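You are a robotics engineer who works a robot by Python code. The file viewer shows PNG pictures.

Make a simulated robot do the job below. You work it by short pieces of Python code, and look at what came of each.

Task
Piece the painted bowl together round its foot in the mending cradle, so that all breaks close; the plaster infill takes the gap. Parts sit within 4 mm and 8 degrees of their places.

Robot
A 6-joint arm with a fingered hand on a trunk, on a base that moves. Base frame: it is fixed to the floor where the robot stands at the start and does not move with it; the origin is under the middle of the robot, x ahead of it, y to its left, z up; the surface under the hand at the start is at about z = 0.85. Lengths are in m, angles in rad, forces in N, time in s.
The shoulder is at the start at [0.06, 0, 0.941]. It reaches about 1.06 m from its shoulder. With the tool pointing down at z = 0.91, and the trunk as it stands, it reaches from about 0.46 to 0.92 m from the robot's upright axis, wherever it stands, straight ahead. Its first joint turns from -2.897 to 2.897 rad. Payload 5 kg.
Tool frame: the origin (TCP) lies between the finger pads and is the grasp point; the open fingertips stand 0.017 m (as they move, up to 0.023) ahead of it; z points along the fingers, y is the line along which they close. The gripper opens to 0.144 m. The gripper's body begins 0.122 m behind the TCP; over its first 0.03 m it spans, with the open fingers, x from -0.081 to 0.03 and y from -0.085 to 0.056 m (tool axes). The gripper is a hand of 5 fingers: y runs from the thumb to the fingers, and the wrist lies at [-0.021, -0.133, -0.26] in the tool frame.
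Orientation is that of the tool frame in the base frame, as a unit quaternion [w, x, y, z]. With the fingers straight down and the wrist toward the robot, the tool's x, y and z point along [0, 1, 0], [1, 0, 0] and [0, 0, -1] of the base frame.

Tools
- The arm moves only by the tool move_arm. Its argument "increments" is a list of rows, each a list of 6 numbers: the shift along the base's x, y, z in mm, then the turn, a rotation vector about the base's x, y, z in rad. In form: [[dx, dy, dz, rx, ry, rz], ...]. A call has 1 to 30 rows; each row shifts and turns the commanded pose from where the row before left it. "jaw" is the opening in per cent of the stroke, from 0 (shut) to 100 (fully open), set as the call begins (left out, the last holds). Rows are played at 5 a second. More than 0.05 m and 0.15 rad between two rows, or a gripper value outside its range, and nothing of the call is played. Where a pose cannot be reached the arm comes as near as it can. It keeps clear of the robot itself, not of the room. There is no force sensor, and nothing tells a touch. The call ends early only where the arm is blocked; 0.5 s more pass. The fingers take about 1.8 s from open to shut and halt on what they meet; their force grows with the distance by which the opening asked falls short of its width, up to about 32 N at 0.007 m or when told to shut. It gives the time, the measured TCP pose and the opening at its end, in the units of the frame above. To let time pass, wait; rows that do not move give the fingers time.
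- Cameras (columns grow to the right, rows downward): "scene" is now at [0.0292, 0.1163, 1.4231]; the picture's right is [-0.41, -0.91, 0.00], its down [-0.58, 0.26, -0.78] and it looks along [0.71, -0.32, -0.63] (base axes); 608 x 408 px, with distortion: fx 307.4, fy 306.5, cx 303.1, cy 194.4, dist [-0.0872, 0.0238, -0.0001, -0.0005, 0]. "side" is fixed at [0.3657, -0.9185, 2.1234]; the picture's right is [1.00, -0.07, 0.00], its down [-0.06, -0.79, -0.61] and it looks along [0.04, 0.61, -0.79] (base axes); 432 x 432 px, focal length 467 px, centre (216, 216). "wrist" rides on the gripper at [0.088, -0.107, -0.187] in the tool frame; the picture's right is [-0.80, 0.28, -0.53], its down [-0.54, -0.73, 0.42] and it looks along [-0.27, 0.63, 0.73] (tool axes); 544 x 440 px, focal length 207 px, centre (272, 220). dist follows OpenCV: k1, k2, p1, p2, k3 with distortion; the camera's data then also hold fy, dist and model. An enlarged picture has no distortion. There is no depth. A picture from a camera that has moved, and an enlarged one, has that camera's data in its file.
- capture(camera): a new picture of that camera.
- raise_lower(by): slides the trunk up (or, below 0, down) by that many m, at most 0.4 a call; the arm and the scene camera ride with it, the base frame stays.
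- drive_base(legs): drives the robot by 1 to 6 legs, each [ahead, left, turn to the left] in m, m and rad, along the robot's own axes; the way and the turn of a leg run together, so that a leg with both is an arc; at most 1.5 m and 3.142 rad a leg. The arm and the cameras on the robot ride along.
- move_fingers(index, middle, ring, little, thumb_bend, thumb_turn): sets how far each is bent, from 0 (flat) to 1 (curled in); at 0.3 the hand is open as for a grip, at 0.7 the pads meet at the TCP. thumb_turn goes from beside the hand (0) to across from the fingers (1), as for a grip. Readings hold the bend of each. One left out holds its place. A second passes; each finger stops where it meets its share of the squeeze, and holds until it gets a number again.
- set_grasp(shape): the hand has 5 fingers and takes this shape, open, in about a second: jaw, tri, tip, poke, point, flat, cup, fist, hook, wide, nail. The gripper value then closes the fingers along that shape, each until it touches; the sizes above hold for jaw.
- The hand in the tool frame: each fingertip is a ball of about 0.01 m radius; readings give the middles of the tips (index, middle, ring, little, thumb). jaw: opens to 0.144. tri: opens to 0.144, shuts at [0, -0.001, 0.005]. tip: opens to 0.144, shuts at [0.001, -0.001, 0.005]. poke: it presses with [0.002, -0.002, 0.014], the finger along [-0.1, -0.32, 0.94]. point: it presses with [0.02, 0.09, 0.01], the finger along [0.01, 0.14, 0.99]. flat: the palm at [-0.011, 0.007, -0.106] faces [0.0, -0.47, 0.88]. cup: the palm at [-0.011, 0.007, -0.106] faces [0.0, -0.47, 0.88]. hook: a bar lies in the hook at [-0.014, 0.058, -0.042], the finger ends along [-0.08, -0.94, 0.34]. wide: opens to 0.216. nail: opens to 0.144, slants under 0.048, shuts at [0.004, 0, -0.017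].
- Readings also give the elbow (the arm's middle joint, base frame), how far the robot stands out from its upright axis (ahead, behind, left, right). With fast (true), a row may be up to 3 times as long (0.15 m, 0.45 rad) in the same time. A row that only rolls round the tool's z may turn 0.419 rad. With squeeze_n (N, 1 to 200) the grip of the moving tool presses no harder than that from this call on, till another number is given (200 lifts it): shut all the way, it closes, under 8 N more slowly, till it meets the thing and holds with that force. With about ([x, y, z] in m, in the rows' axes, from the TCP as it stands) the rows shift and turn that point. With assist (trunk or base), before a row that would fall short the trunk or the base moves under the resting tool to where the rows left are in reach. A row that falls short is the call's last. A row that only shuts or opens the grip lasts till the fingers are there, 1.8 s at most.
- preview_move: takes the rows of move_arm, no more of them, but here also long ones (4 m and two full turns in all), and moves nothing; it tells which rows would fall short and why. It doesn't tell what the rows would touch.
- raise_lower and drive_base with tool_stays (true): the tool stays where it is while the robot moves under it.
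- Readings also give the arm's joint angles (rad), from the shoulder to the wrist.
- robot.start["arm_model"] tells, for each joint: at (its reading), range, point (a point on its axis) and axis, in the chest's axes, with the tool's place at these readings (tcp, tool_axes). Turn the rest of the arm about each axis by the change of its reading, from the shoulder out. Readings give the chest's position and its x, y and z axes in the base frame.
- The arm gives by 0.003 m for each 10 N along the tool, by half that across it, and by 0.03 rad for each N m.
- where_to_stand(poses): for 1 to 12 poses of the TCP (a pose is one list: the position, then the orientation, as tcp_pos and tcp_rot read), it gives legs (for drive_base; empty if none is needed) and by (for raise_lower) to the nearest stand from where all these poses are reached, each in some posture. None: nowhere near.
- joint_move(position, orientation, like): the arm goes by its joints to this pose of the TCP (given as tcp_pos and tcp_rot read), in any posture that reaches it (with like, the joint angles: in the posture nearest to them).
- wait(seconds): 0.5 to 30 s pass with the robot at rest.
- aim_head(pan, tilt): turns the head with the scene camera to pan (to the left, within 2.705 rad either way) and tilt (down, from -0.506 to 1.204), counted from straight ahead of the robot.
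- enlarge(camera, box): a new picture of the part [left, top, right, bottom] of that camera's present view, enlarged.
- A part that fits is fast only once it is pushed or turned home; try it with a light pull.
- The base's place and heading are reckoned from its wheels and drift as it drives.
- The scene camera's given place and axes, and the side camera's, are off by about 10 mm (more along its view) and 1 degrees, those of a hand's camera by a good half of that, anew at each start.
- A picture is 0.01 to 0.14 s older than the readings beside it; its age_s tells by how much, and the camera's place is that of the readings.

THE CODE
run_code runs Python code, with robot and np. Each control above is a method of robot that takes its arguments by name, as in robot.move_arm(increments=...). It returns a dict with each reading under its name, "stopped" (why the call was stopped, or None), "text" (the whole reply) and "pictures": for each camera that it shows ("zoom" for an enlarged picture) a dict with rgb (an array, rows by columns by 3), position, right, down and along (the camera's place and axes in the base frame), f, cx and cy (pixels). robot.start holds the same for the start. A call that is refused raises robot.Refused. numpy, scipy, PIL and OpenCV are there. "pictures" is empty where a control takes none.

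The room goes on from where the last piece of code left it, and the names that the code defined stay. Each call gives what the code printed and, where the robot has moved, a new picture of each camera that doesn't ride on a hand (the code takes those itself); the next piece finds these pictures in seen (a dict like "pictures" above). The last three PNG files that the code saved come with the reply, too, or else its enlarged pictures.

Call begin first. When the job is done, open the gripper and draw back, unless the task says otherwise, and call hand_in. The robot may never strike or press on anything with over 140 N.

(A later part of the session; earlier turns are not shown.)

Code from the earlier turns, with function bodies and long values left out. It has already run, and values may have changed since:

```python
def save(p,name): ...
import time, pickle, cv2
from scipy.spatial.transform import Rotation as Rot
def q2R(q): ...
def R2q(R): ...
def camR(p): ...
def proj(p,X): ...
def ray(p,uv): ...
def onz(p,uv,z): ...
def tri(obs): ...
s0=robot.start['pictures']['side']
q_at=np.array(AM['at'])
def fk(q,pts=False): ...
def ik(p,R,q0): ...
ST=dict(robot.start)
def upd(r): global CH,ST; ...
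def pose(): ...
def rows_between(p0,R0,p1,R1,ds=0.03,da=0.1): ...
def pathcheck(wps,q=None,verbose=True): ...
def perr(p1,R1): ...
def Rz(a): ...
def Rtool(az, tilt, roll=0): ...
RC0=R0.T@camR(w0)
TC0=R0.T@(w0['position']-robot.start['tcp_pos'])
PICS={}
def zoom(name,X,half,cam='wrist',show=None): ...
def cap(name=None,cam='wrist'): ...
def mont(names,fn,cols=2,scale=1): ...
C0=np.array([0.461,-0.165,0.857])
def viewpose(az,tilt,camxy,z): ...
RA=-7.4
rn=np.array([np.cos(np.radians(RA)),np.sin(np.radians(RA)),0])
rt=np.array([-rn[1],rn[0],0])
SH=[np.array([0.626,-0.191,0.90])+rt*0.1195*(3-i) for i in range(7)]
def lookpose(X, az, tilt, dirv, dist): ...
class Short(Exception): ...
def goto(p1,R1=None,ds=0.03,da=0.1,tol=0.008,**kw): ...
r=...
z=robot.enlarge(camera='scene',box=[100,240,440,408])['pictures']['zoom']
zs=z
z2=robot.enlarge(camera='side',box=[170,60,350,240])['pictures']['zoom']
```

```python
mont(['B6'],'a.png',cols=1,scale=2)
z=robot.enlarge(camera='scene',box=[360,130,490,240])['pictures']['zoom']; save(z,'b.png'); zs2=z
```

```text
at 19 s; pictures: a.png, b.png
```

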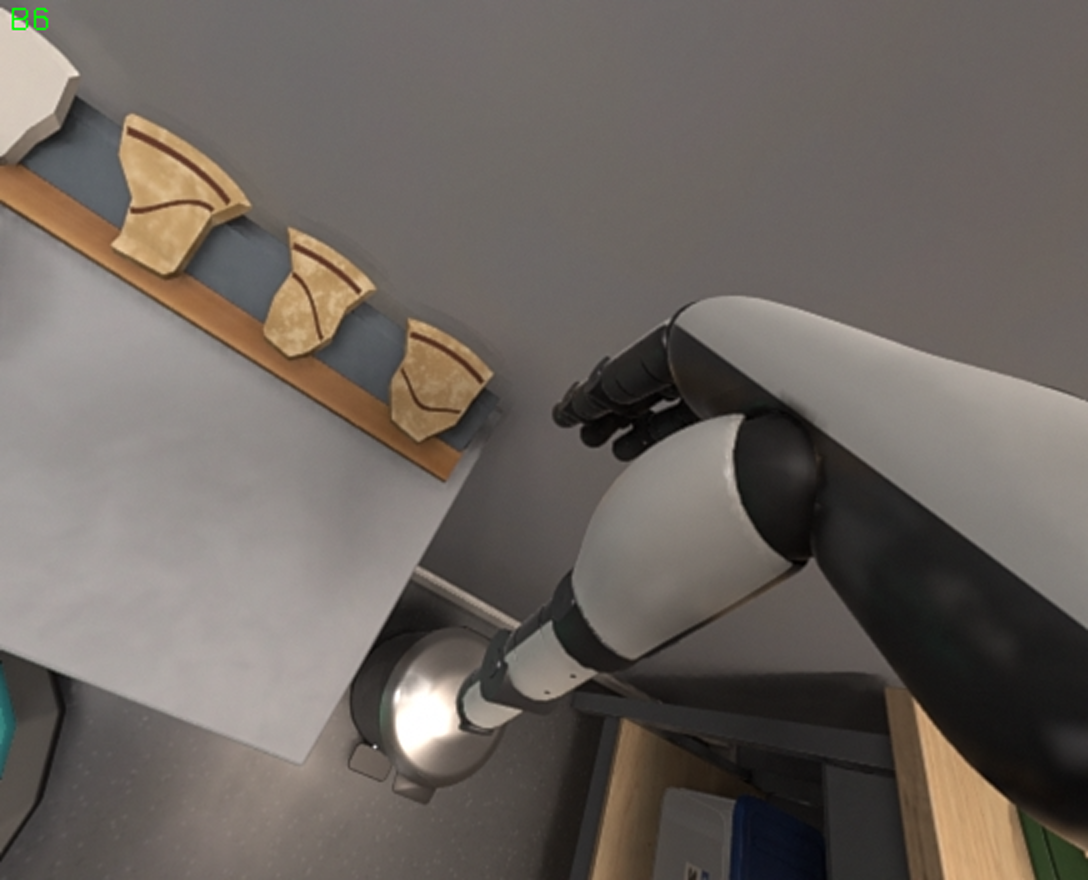

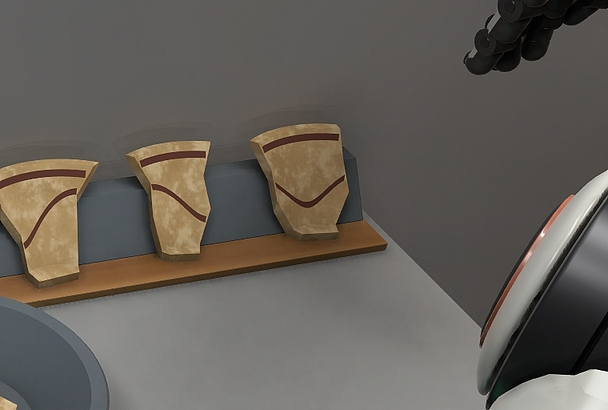

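```python
p=PICS['B6']
for uv in [(413/2,581/2),(500/2,630/2)]:
    X=onz(p,uv,0); print(X)
for uv in [(416/2,567/2),(520/2,622/2)]:
    print([onz(p,uv,h) for h in (0.06,0.08,0.1)])
for uv in [(503/2,408/2),(302/2,764/2),(0,650/2)]:
    print(onz(p,uv,0.85))
# view along the rack from the right end
R1=Rtool(RA+45,15); 
c=SH[6]-rt*0.12-rn*0.12+np.array([0,0,0.36]); p1=c-R1@TC0
print(p1,ik(p1,R1,ST['joint angles']))
print(robot.preview_move(increments=rows_between(*pose(),p1,R1))['text'])
```

```text
[ 0.5759 -0.7741  0.    ]
[ 0.5268 -1.07    0.    ]
[array([ 0.6002, -0.7553,  0.06  ]), array([ 0.5957, -0.7511,  0.08  ]), array([ 0.5912, -0.7469,  0.1   ])]
[array([ 0.5547, -1.0988,  0.06  ]), array([ 0.5509, -1.0887,  0.08  ]), array([ 0.5472, -1.0786,  0.1   ])]
[ 0.6193 -0.6181  0.85  ]
[ 0.2796 -0.5666  0.85  ]
[ 0.3054 -0.3904  0.85  ]
[ 0.543  -0.684   1.0515] (array([ 1.0338,  0.9945,  0.    ,  0.2054, -0.2732,  2.0341, -2.2699]), np.float64(0.13386032621089863))
would fall short: row 1, 2, 3, 4, 5, 6, 7, 8, 9 (row 1: the arm is stretched; short by 0.005 m and 0.017 rad; no clear posture reaches the last pose from here; it does with the base 0.212 m ahead and -0.212 to the left; with assist the robot looks for a place from which the rows are in reach)
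fingertips at the last pose, as now bent (base frame): [[0.599, -0.631, 1.027], [0.615, -0.65, 1.025], [0.631, -0.667, 1.031], [0.648, -0.682, 1.058], [0.48, -0.735, 1.071]]
at 19 s; pictures: scene, side
```

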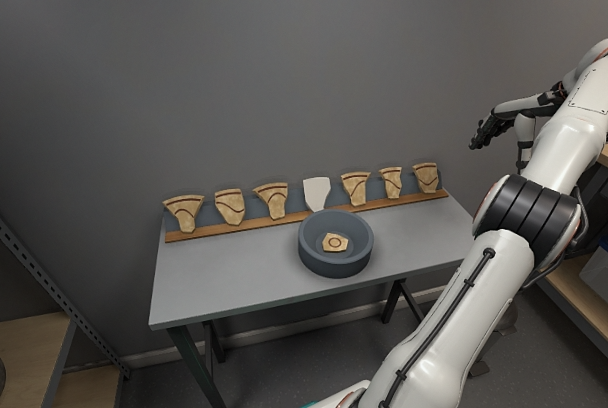

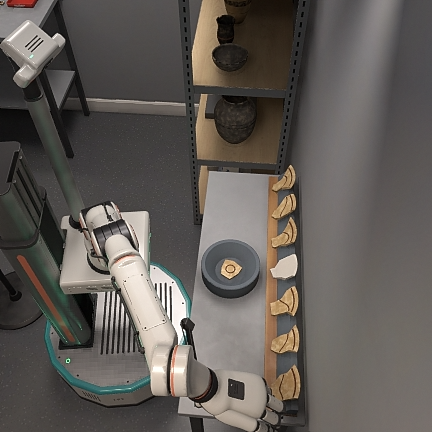

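```python
import itertools
RA=-8.7
rn=np.array([np.cos(np.radians(RA)),np.sin(np.radians(RA)),0]); rt=np.array([-rn[1],rn[0],0])
WALL=0.705
HB=np.array(list(itertools.product([-0.082,0.034],[-0.094,0.103],[-0.10,0.016]))+list(itertools.product([-0.082,0.034],[-0.094,0.056],[-0.184])))
def wallclear(p,R,H=None):
    H=HB if H is None else H
    a=((H@R.T+p)@rn).max(); b=(R@TC0+p)@rn+0.04; c=(R@np.array([-0.021,-0.133,-0.26])+p)@rn+0.065
    return WALL-max(a,b,c)
def sgoto(p1,R1,minc=0.02,H=None,**kw):
    p,R=pose(); p1=np.array(p1,float); c=9
    for row in rows_between(p,R,p1,R1):
        p=p+np.array(row[:3])/1000;R=Rot.from_rotvec(row[3:]).as_matrix()@R
        c=min(c,wallclear(p,R,H))
    if c<minc: print('wall clearance',c); raise Short()
    return goto(p1,R1,**kw)
SH=[np.array([0.626,-0.191,0.90])+rt*0.1205*(3-i) for i in range(7)]
cap('H',cam='scene')
for i in range(7): zoom(f'H_{i}',SH[i],0.085,cam='scene')
zoom('H_c',C0,0.14,cam='scene'); zoom('H_f',C0,0.06,cam='scene')
cap('S',cam='side')
for i in range(6): zoom(f'S_{i}',SH[i],0.075,cam='side')
zoom('S_c',C0,0.13,cam='side'); zoom('S_f',C0,0.06,cam='side')
for i in (5,4,3,2,1,0):
    p1,R1=lookpose(SH[i]-rt*0.04,RA,12,-rn*0.36+np.array([0,0,0.93]),0.37)
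    print(p1,wallclear(p1,R1),ik(p1,R1,q_at))
```

```text
[ 0.5051 -0.5442  1.0398] 0.0018505628627236703 (array([ 0.9838,  0.8309,  0.    ,  0.4077, -0.3174,  1.9487, -1.4089]), np.float64(8.278494330257489e-13))
[ 0.5233 -0.4251  1.0398] 0.0018505628627236703 (array([ 0.8432,  0.3978,  0.    ,  1.099 , -0.1775,  1.5609, -1.1779]), np.float64(2.0107192441026043e-09))
[ 0.5416 -0.306   1.0398] 0.0018505628627235593 (array([ 0.6605,  0.1768,  0.    ,  1.3944, -0.1797,  1.4111, -0.9542]), np.float64(8.128696483079339e-10))
[ 0.5598 -0.1868  1.0398] 0.0018505628627235593 (array([ 0.432 ,  0.0401,  0.    ,  1.5569, -0.244 ,  1.3292, -0.6843]), np.float64(2.3113896337954396e-14))
[ 0.578  -0.0677  1.0398] 0.0018505628627235593 (array([ 0.1696, -0.0114,  0.    ,  1.614 , -0.3551,  1.2998, -0.3829]), np.float64(1.392605900132148e-13))
[0.5962 0.0514 1.0398] 0.0018505628627236703 (array([-0.0952,  0.0283,  0.    ,  1.5703, -0.4863,  1.3224, -0.096 ]), np.float64(1.4125396900716802e-08))
at 19 s; pictures: 099_zoom.png, 100_zoom.png, 101_zoom.png
```

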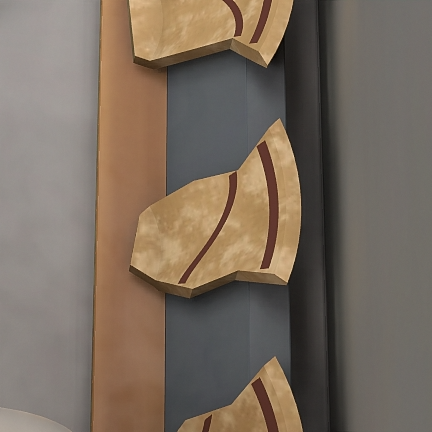

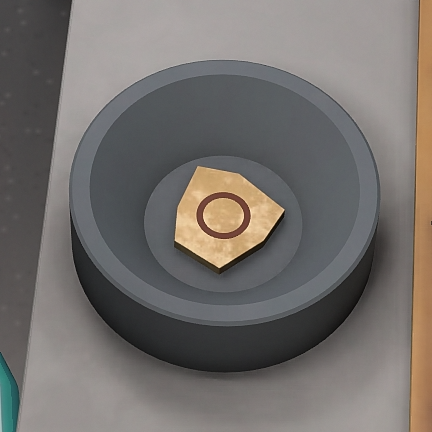

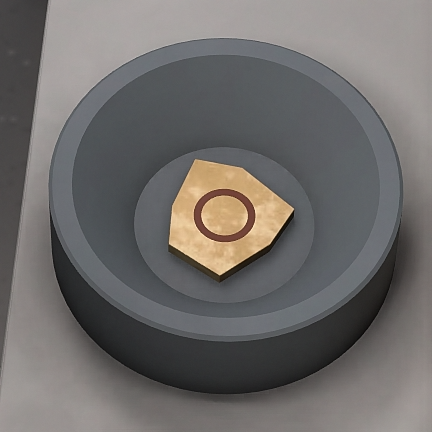

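```python
for i in (6,5,4,3,2,1,0):
    R1=Rtool(RA-35,8)
    c=SH[i]+rt*(0.10 if i>0 else 0.03)-rn*0.12+np.array([0,0,0.345]); p1=c-R1@TC0
    cl=wallclear(p1,R1)
    p1=p1-rn*max(0,0.03-cl)
    q,e=ik(p1,R1,ST['joint angles']); print(i,p1,cl,q,e)
    if e>1e-4 or q[1]<-0.48: continue
    sgoto(p1,R1)
    cap(f'C{i}')
    for j in range(max(0,i-1),i+1): zoom(f'C{i}_{j}',SH[j],0.085)
cap('S2',cam='side'); zoom('S_6',SH[6],0.075,cam='side')
mont([k for k in ['C6_6','C6_5','C5_5','C4_4'] if k in PICS],'a.png'); mont([k for k in ['C3_3','C2_2','C1_1','C0_0'] if k in PICS],'b.png')
```

```text
6 [ 0.4672 -0.5502  1.045 ] 0.04554492313830416 [ 0.9938  0.4492  0.      1.0267 -0.2738  1.3874 -0.6439] 4.2991941192313055e-14
5 [ 0.4854 -0.4311  1.045 ] 0.04554492313830427 [ 0.8365  0.1739  0.      1.4002 -0.3059  1.2505 -0.4308] 8.561119561441627e-10
4 [ 0.5036 -0.312   1.045 ] 0.04554492313830427 [ 0.6288 -0.0178  0.      1.6234 -0.4108  1.2163 -0.179 ] 1.898059157049958e-09
3 [ 0.5218 -0.1929  1.045 ] 0.04554492313830427 [ 0.3611 -0.1326  0.      1.7417 -0.5678  1.2604  0.1116] 4.133654652509153e-09
2 [ 0.5401 -0.0738  1.045 ] 0.04554492313830416 [ 0.0556 -0.151   0.      1.7596 -0.7385  1.3681  0.4006] 7.425378059623095e-09
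1 [0.5583 0.0454 1.045 ] 0.04554492313830416 [-0.2292 -0.0702  0.      1.6788 -0.8781  1.5072  0.6295] 2.1536304586227523e-09
0 [0.5659 0.0953 1.045 ] 0.04554492313830427 [-0.334  -0.0105  0.      1.6156 -0.9254  1.5699  0.7013] 2.8848994081208577e-15
at 30 s; pictures: scene, side, a.png, b.png
```

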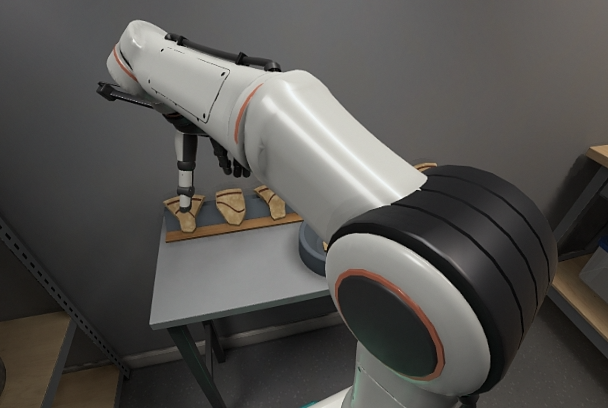

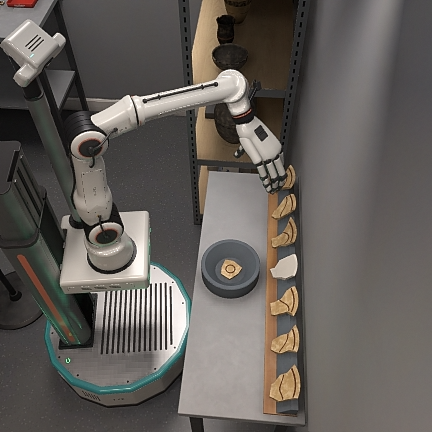

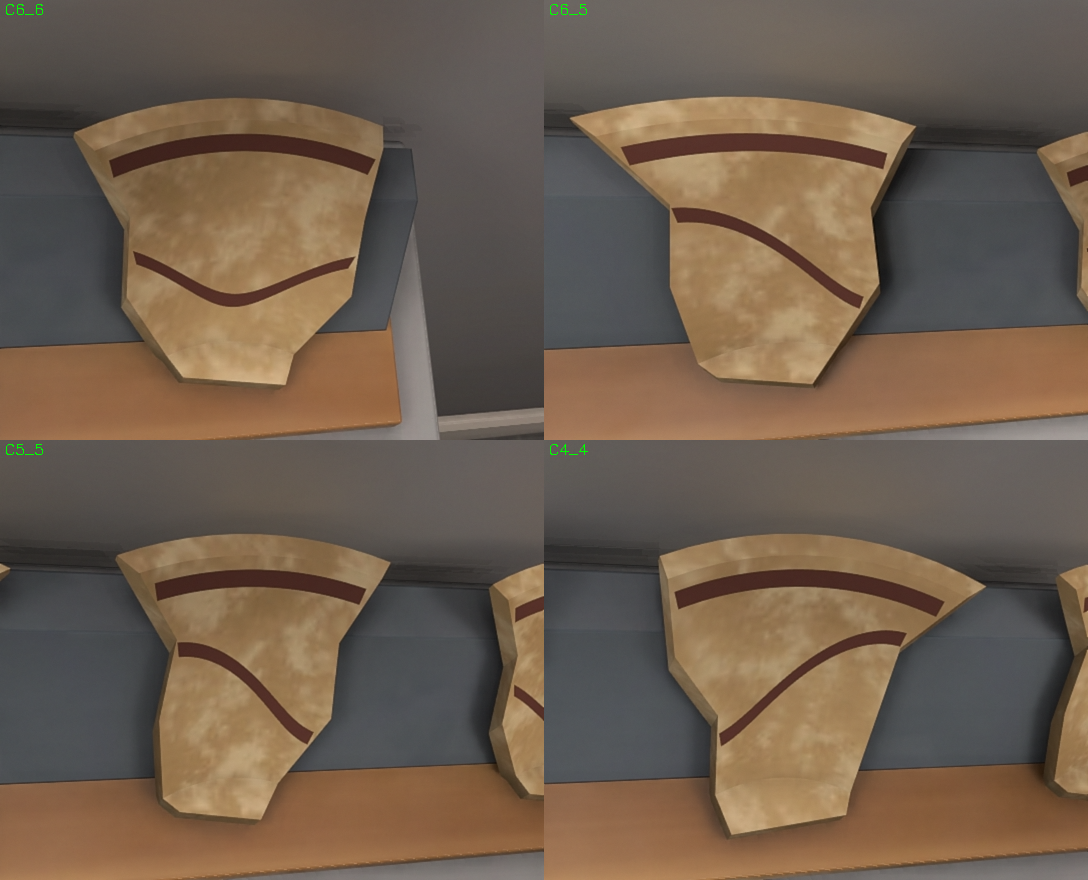

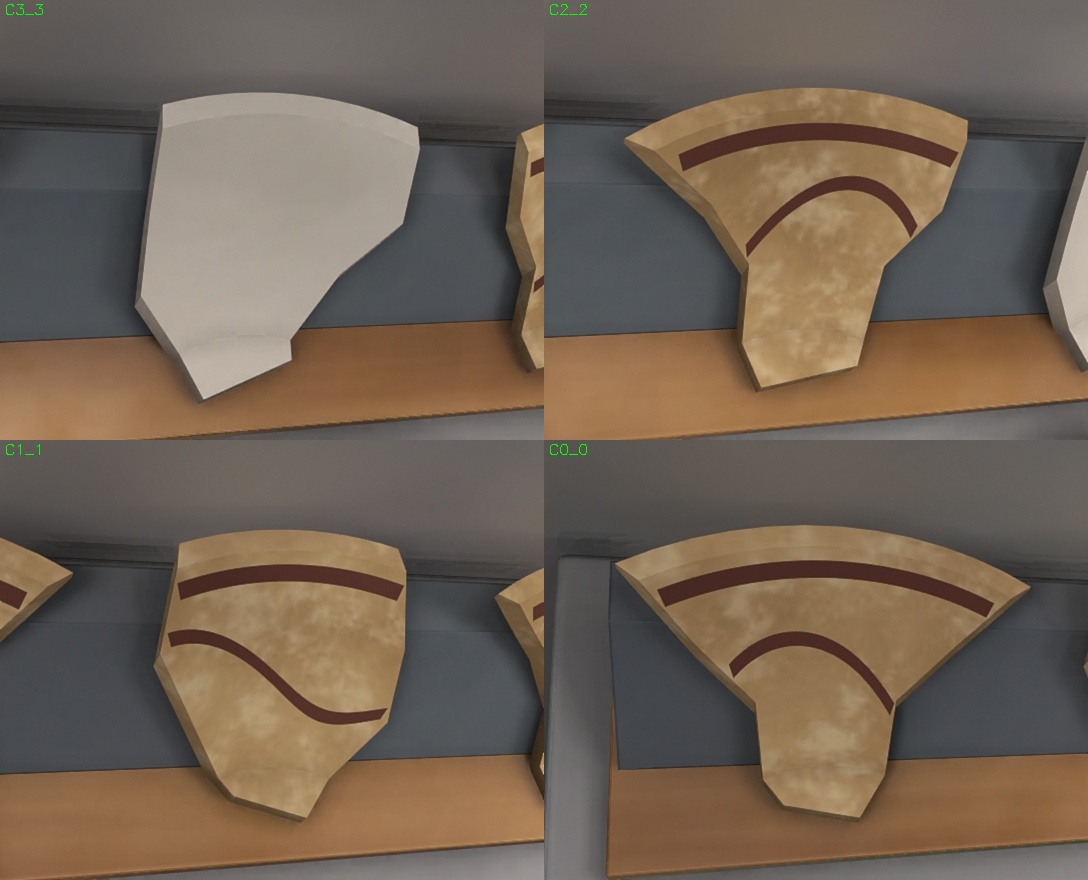

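```python
mont([f'S_{i}' for i in range(7)],'a.png',cols=4); mont([f'H_{i}' for i in range(4)],'b.png'); mont([f'H_{i}' for i in range(4,7)]+['H_f'],'c.png')
print([PICS[f'H_{i}']['rgb'].shape for i in range(7)],[PICS[f'S_{i}']['rgb'].shape for i in range(7)],[PICS[f'C{i}_{i}']['rgb'].shape for i in range(7)])
pickle.dump(PICS,open('pics.pkl','wb'))
```

```text
[(410, 608, 3), (410, 608, 3), (410, 608, 3), (410, 608, 3), (410, 608, 3), (410, 608, 3), (410, 608, 3)] [(432, 432, 3), (432, 432, 3), (432, 432, 3), (432, 432, 3), (432, 432, 3), (432, 432, 3), (432, 432, 3)] [(440, 544, 3), (440, 544, 3), (440, 544, 3), (440, 544, 3), (440, 544, 3), (440, 544, 3), (440, 544, 3)]
at 30 s; pictures: a.png, b.png, c.png
```

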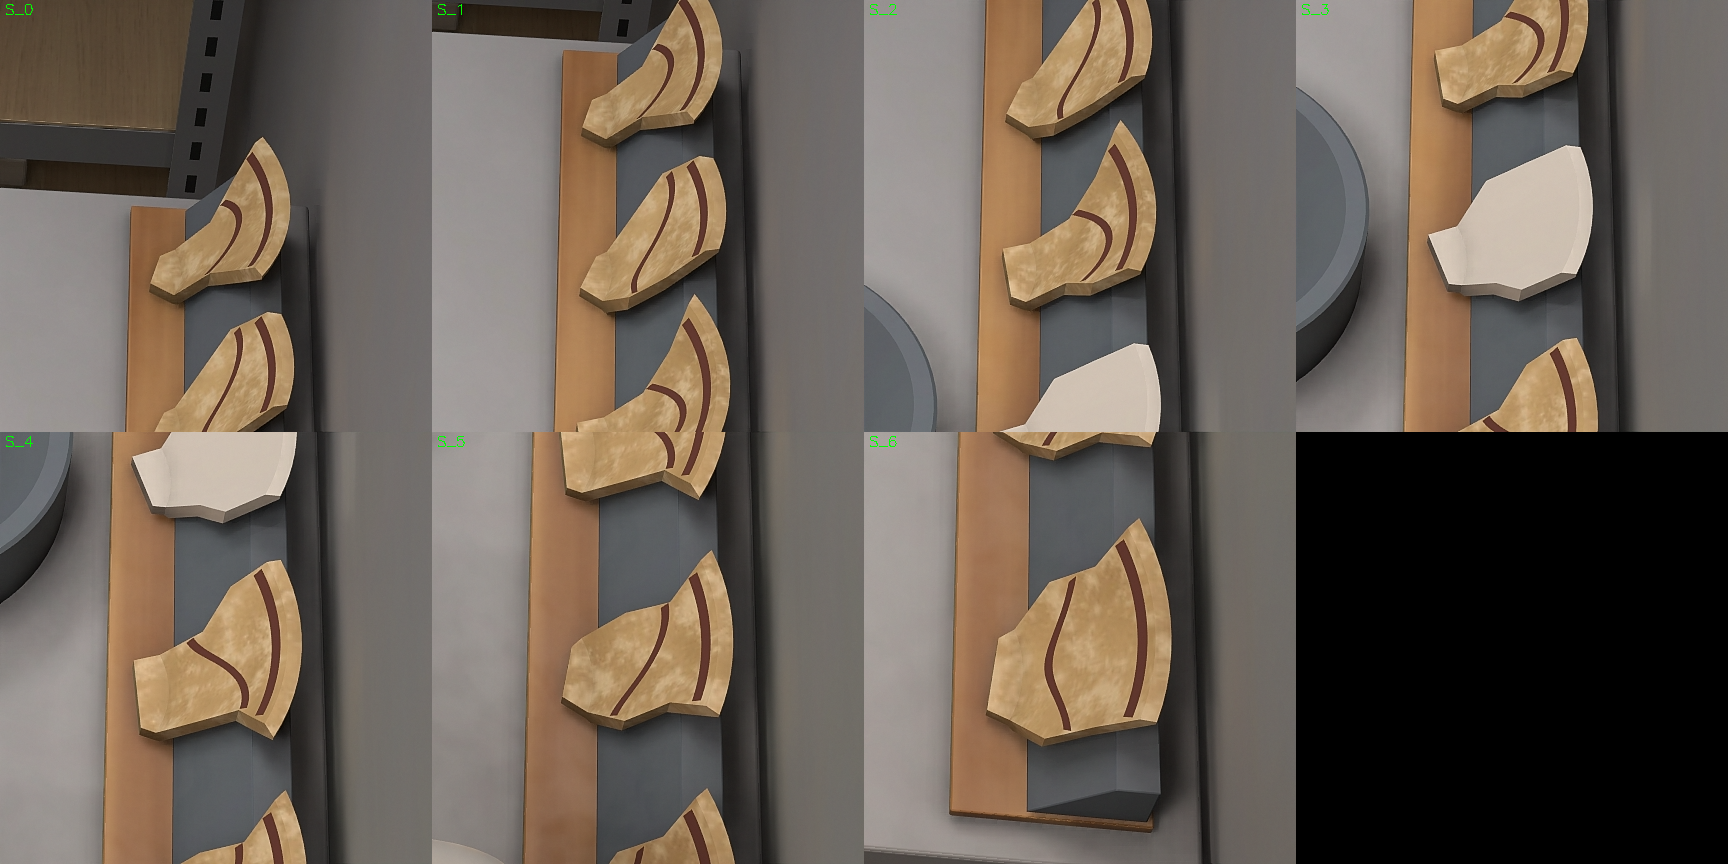

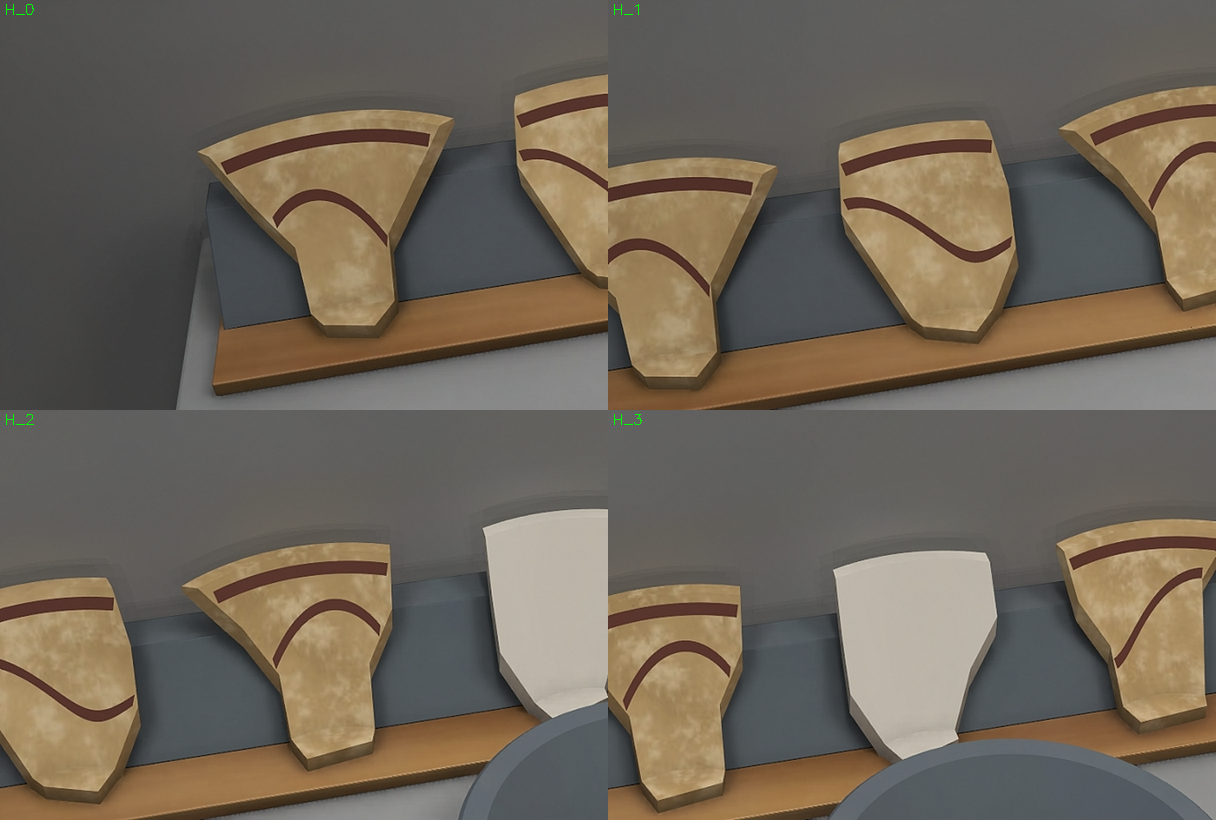

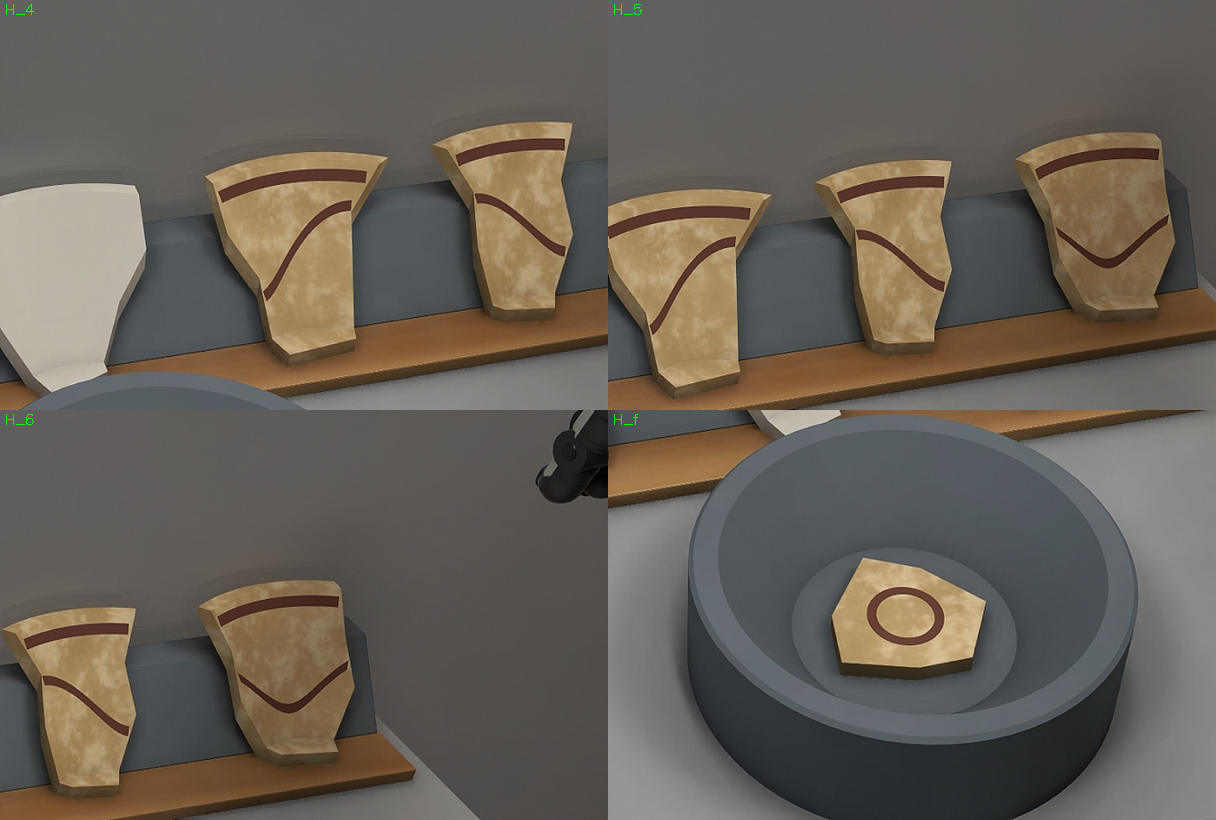

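```python
views=[(-45,25,(0.47,-0.06),1.05),(-100,30,(0.50,-0.17),1.03),(-160,35,(0.44,-0.22),1.03),(-70,45,(0.52,-0.25),1.05),(10,20,(0.40,-0.20),1.0),(60,35,(0.41,-0.13),1.04),(105,30,(0.40,-0.22),1.04)]
for k,(az,tl,xy,z) in enumerate(views):
    p1,R1=viewpose(az,tl,xy,z)
    w,mj,q=pathcheck([(p1,R1)]); print(k,wallclear(p1,R1))
    if w>1e-3 or q[1]<-0.48: print('skip'); continue
    sgoto(p1,R1); cap(f'T{k}'); zoom(f'T{k}_c',C0+[0,0,0.04],0.135); zoom(f'T{k}_f',C0,0.055)
mont([f'T{k}_f' for k in range(7) if f'T{k}' in PICS],'a.png',cols=3); mont([f'T{k}_c' for k in range(7) if f'T{k}' in PICS],'b.png',cols=3)
```

```text
[ 0.4228 -0.135   1.05  ] [ 0.3952 -0.227   0.      1.7756 -0.5885  1.6775 -0.1115] 0.0 0.13
0 0.1372788686367047
   [ 0.4148 -0.1557  1.03  ] [ 0.463  -0.2263  0.      1.8241 -0.692   1.8256  0.7133] 0.0 0.12
1 0.14503871715363092
   [ 0.4274 -0.1326  1.03  ] [ 0.3734 -0.2925  0.      1.8907 -0.6385  1.9098  1.8044] 0.0 0.15
2 0.17051359733240867
   [ 0.4199 -0.2277  1.05  ] [ 0.7113  0.1146  0.      1.4551 -0.6439  2.0913 -0.1972] 0.0 0.18
3 0.11316797379767962
   [ 0.4527 -0.2785  1.    ] [ 0.7029  0.0606  0.      1.611  -0.2107  1.5283 -1.3701] 0.0 0.13
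4 0.06503232716091423
   [ 0.4758 -0.1889  1.04  ] [ 0.3479  0.0962  0.      1.4737 -0.5781  1.904  -2.0073] 0.0 0.09
5 0.07471075299196361
   [ 0.4833 -0.1969  1.04  ] [ 0.3834  0.0709  0.      1.4974 -0.5754  2.021  -2.885 ] 0.0 0.15
6 0.08648748556082175
at 50 s; pictures: scene, side, a.png, b.png
```

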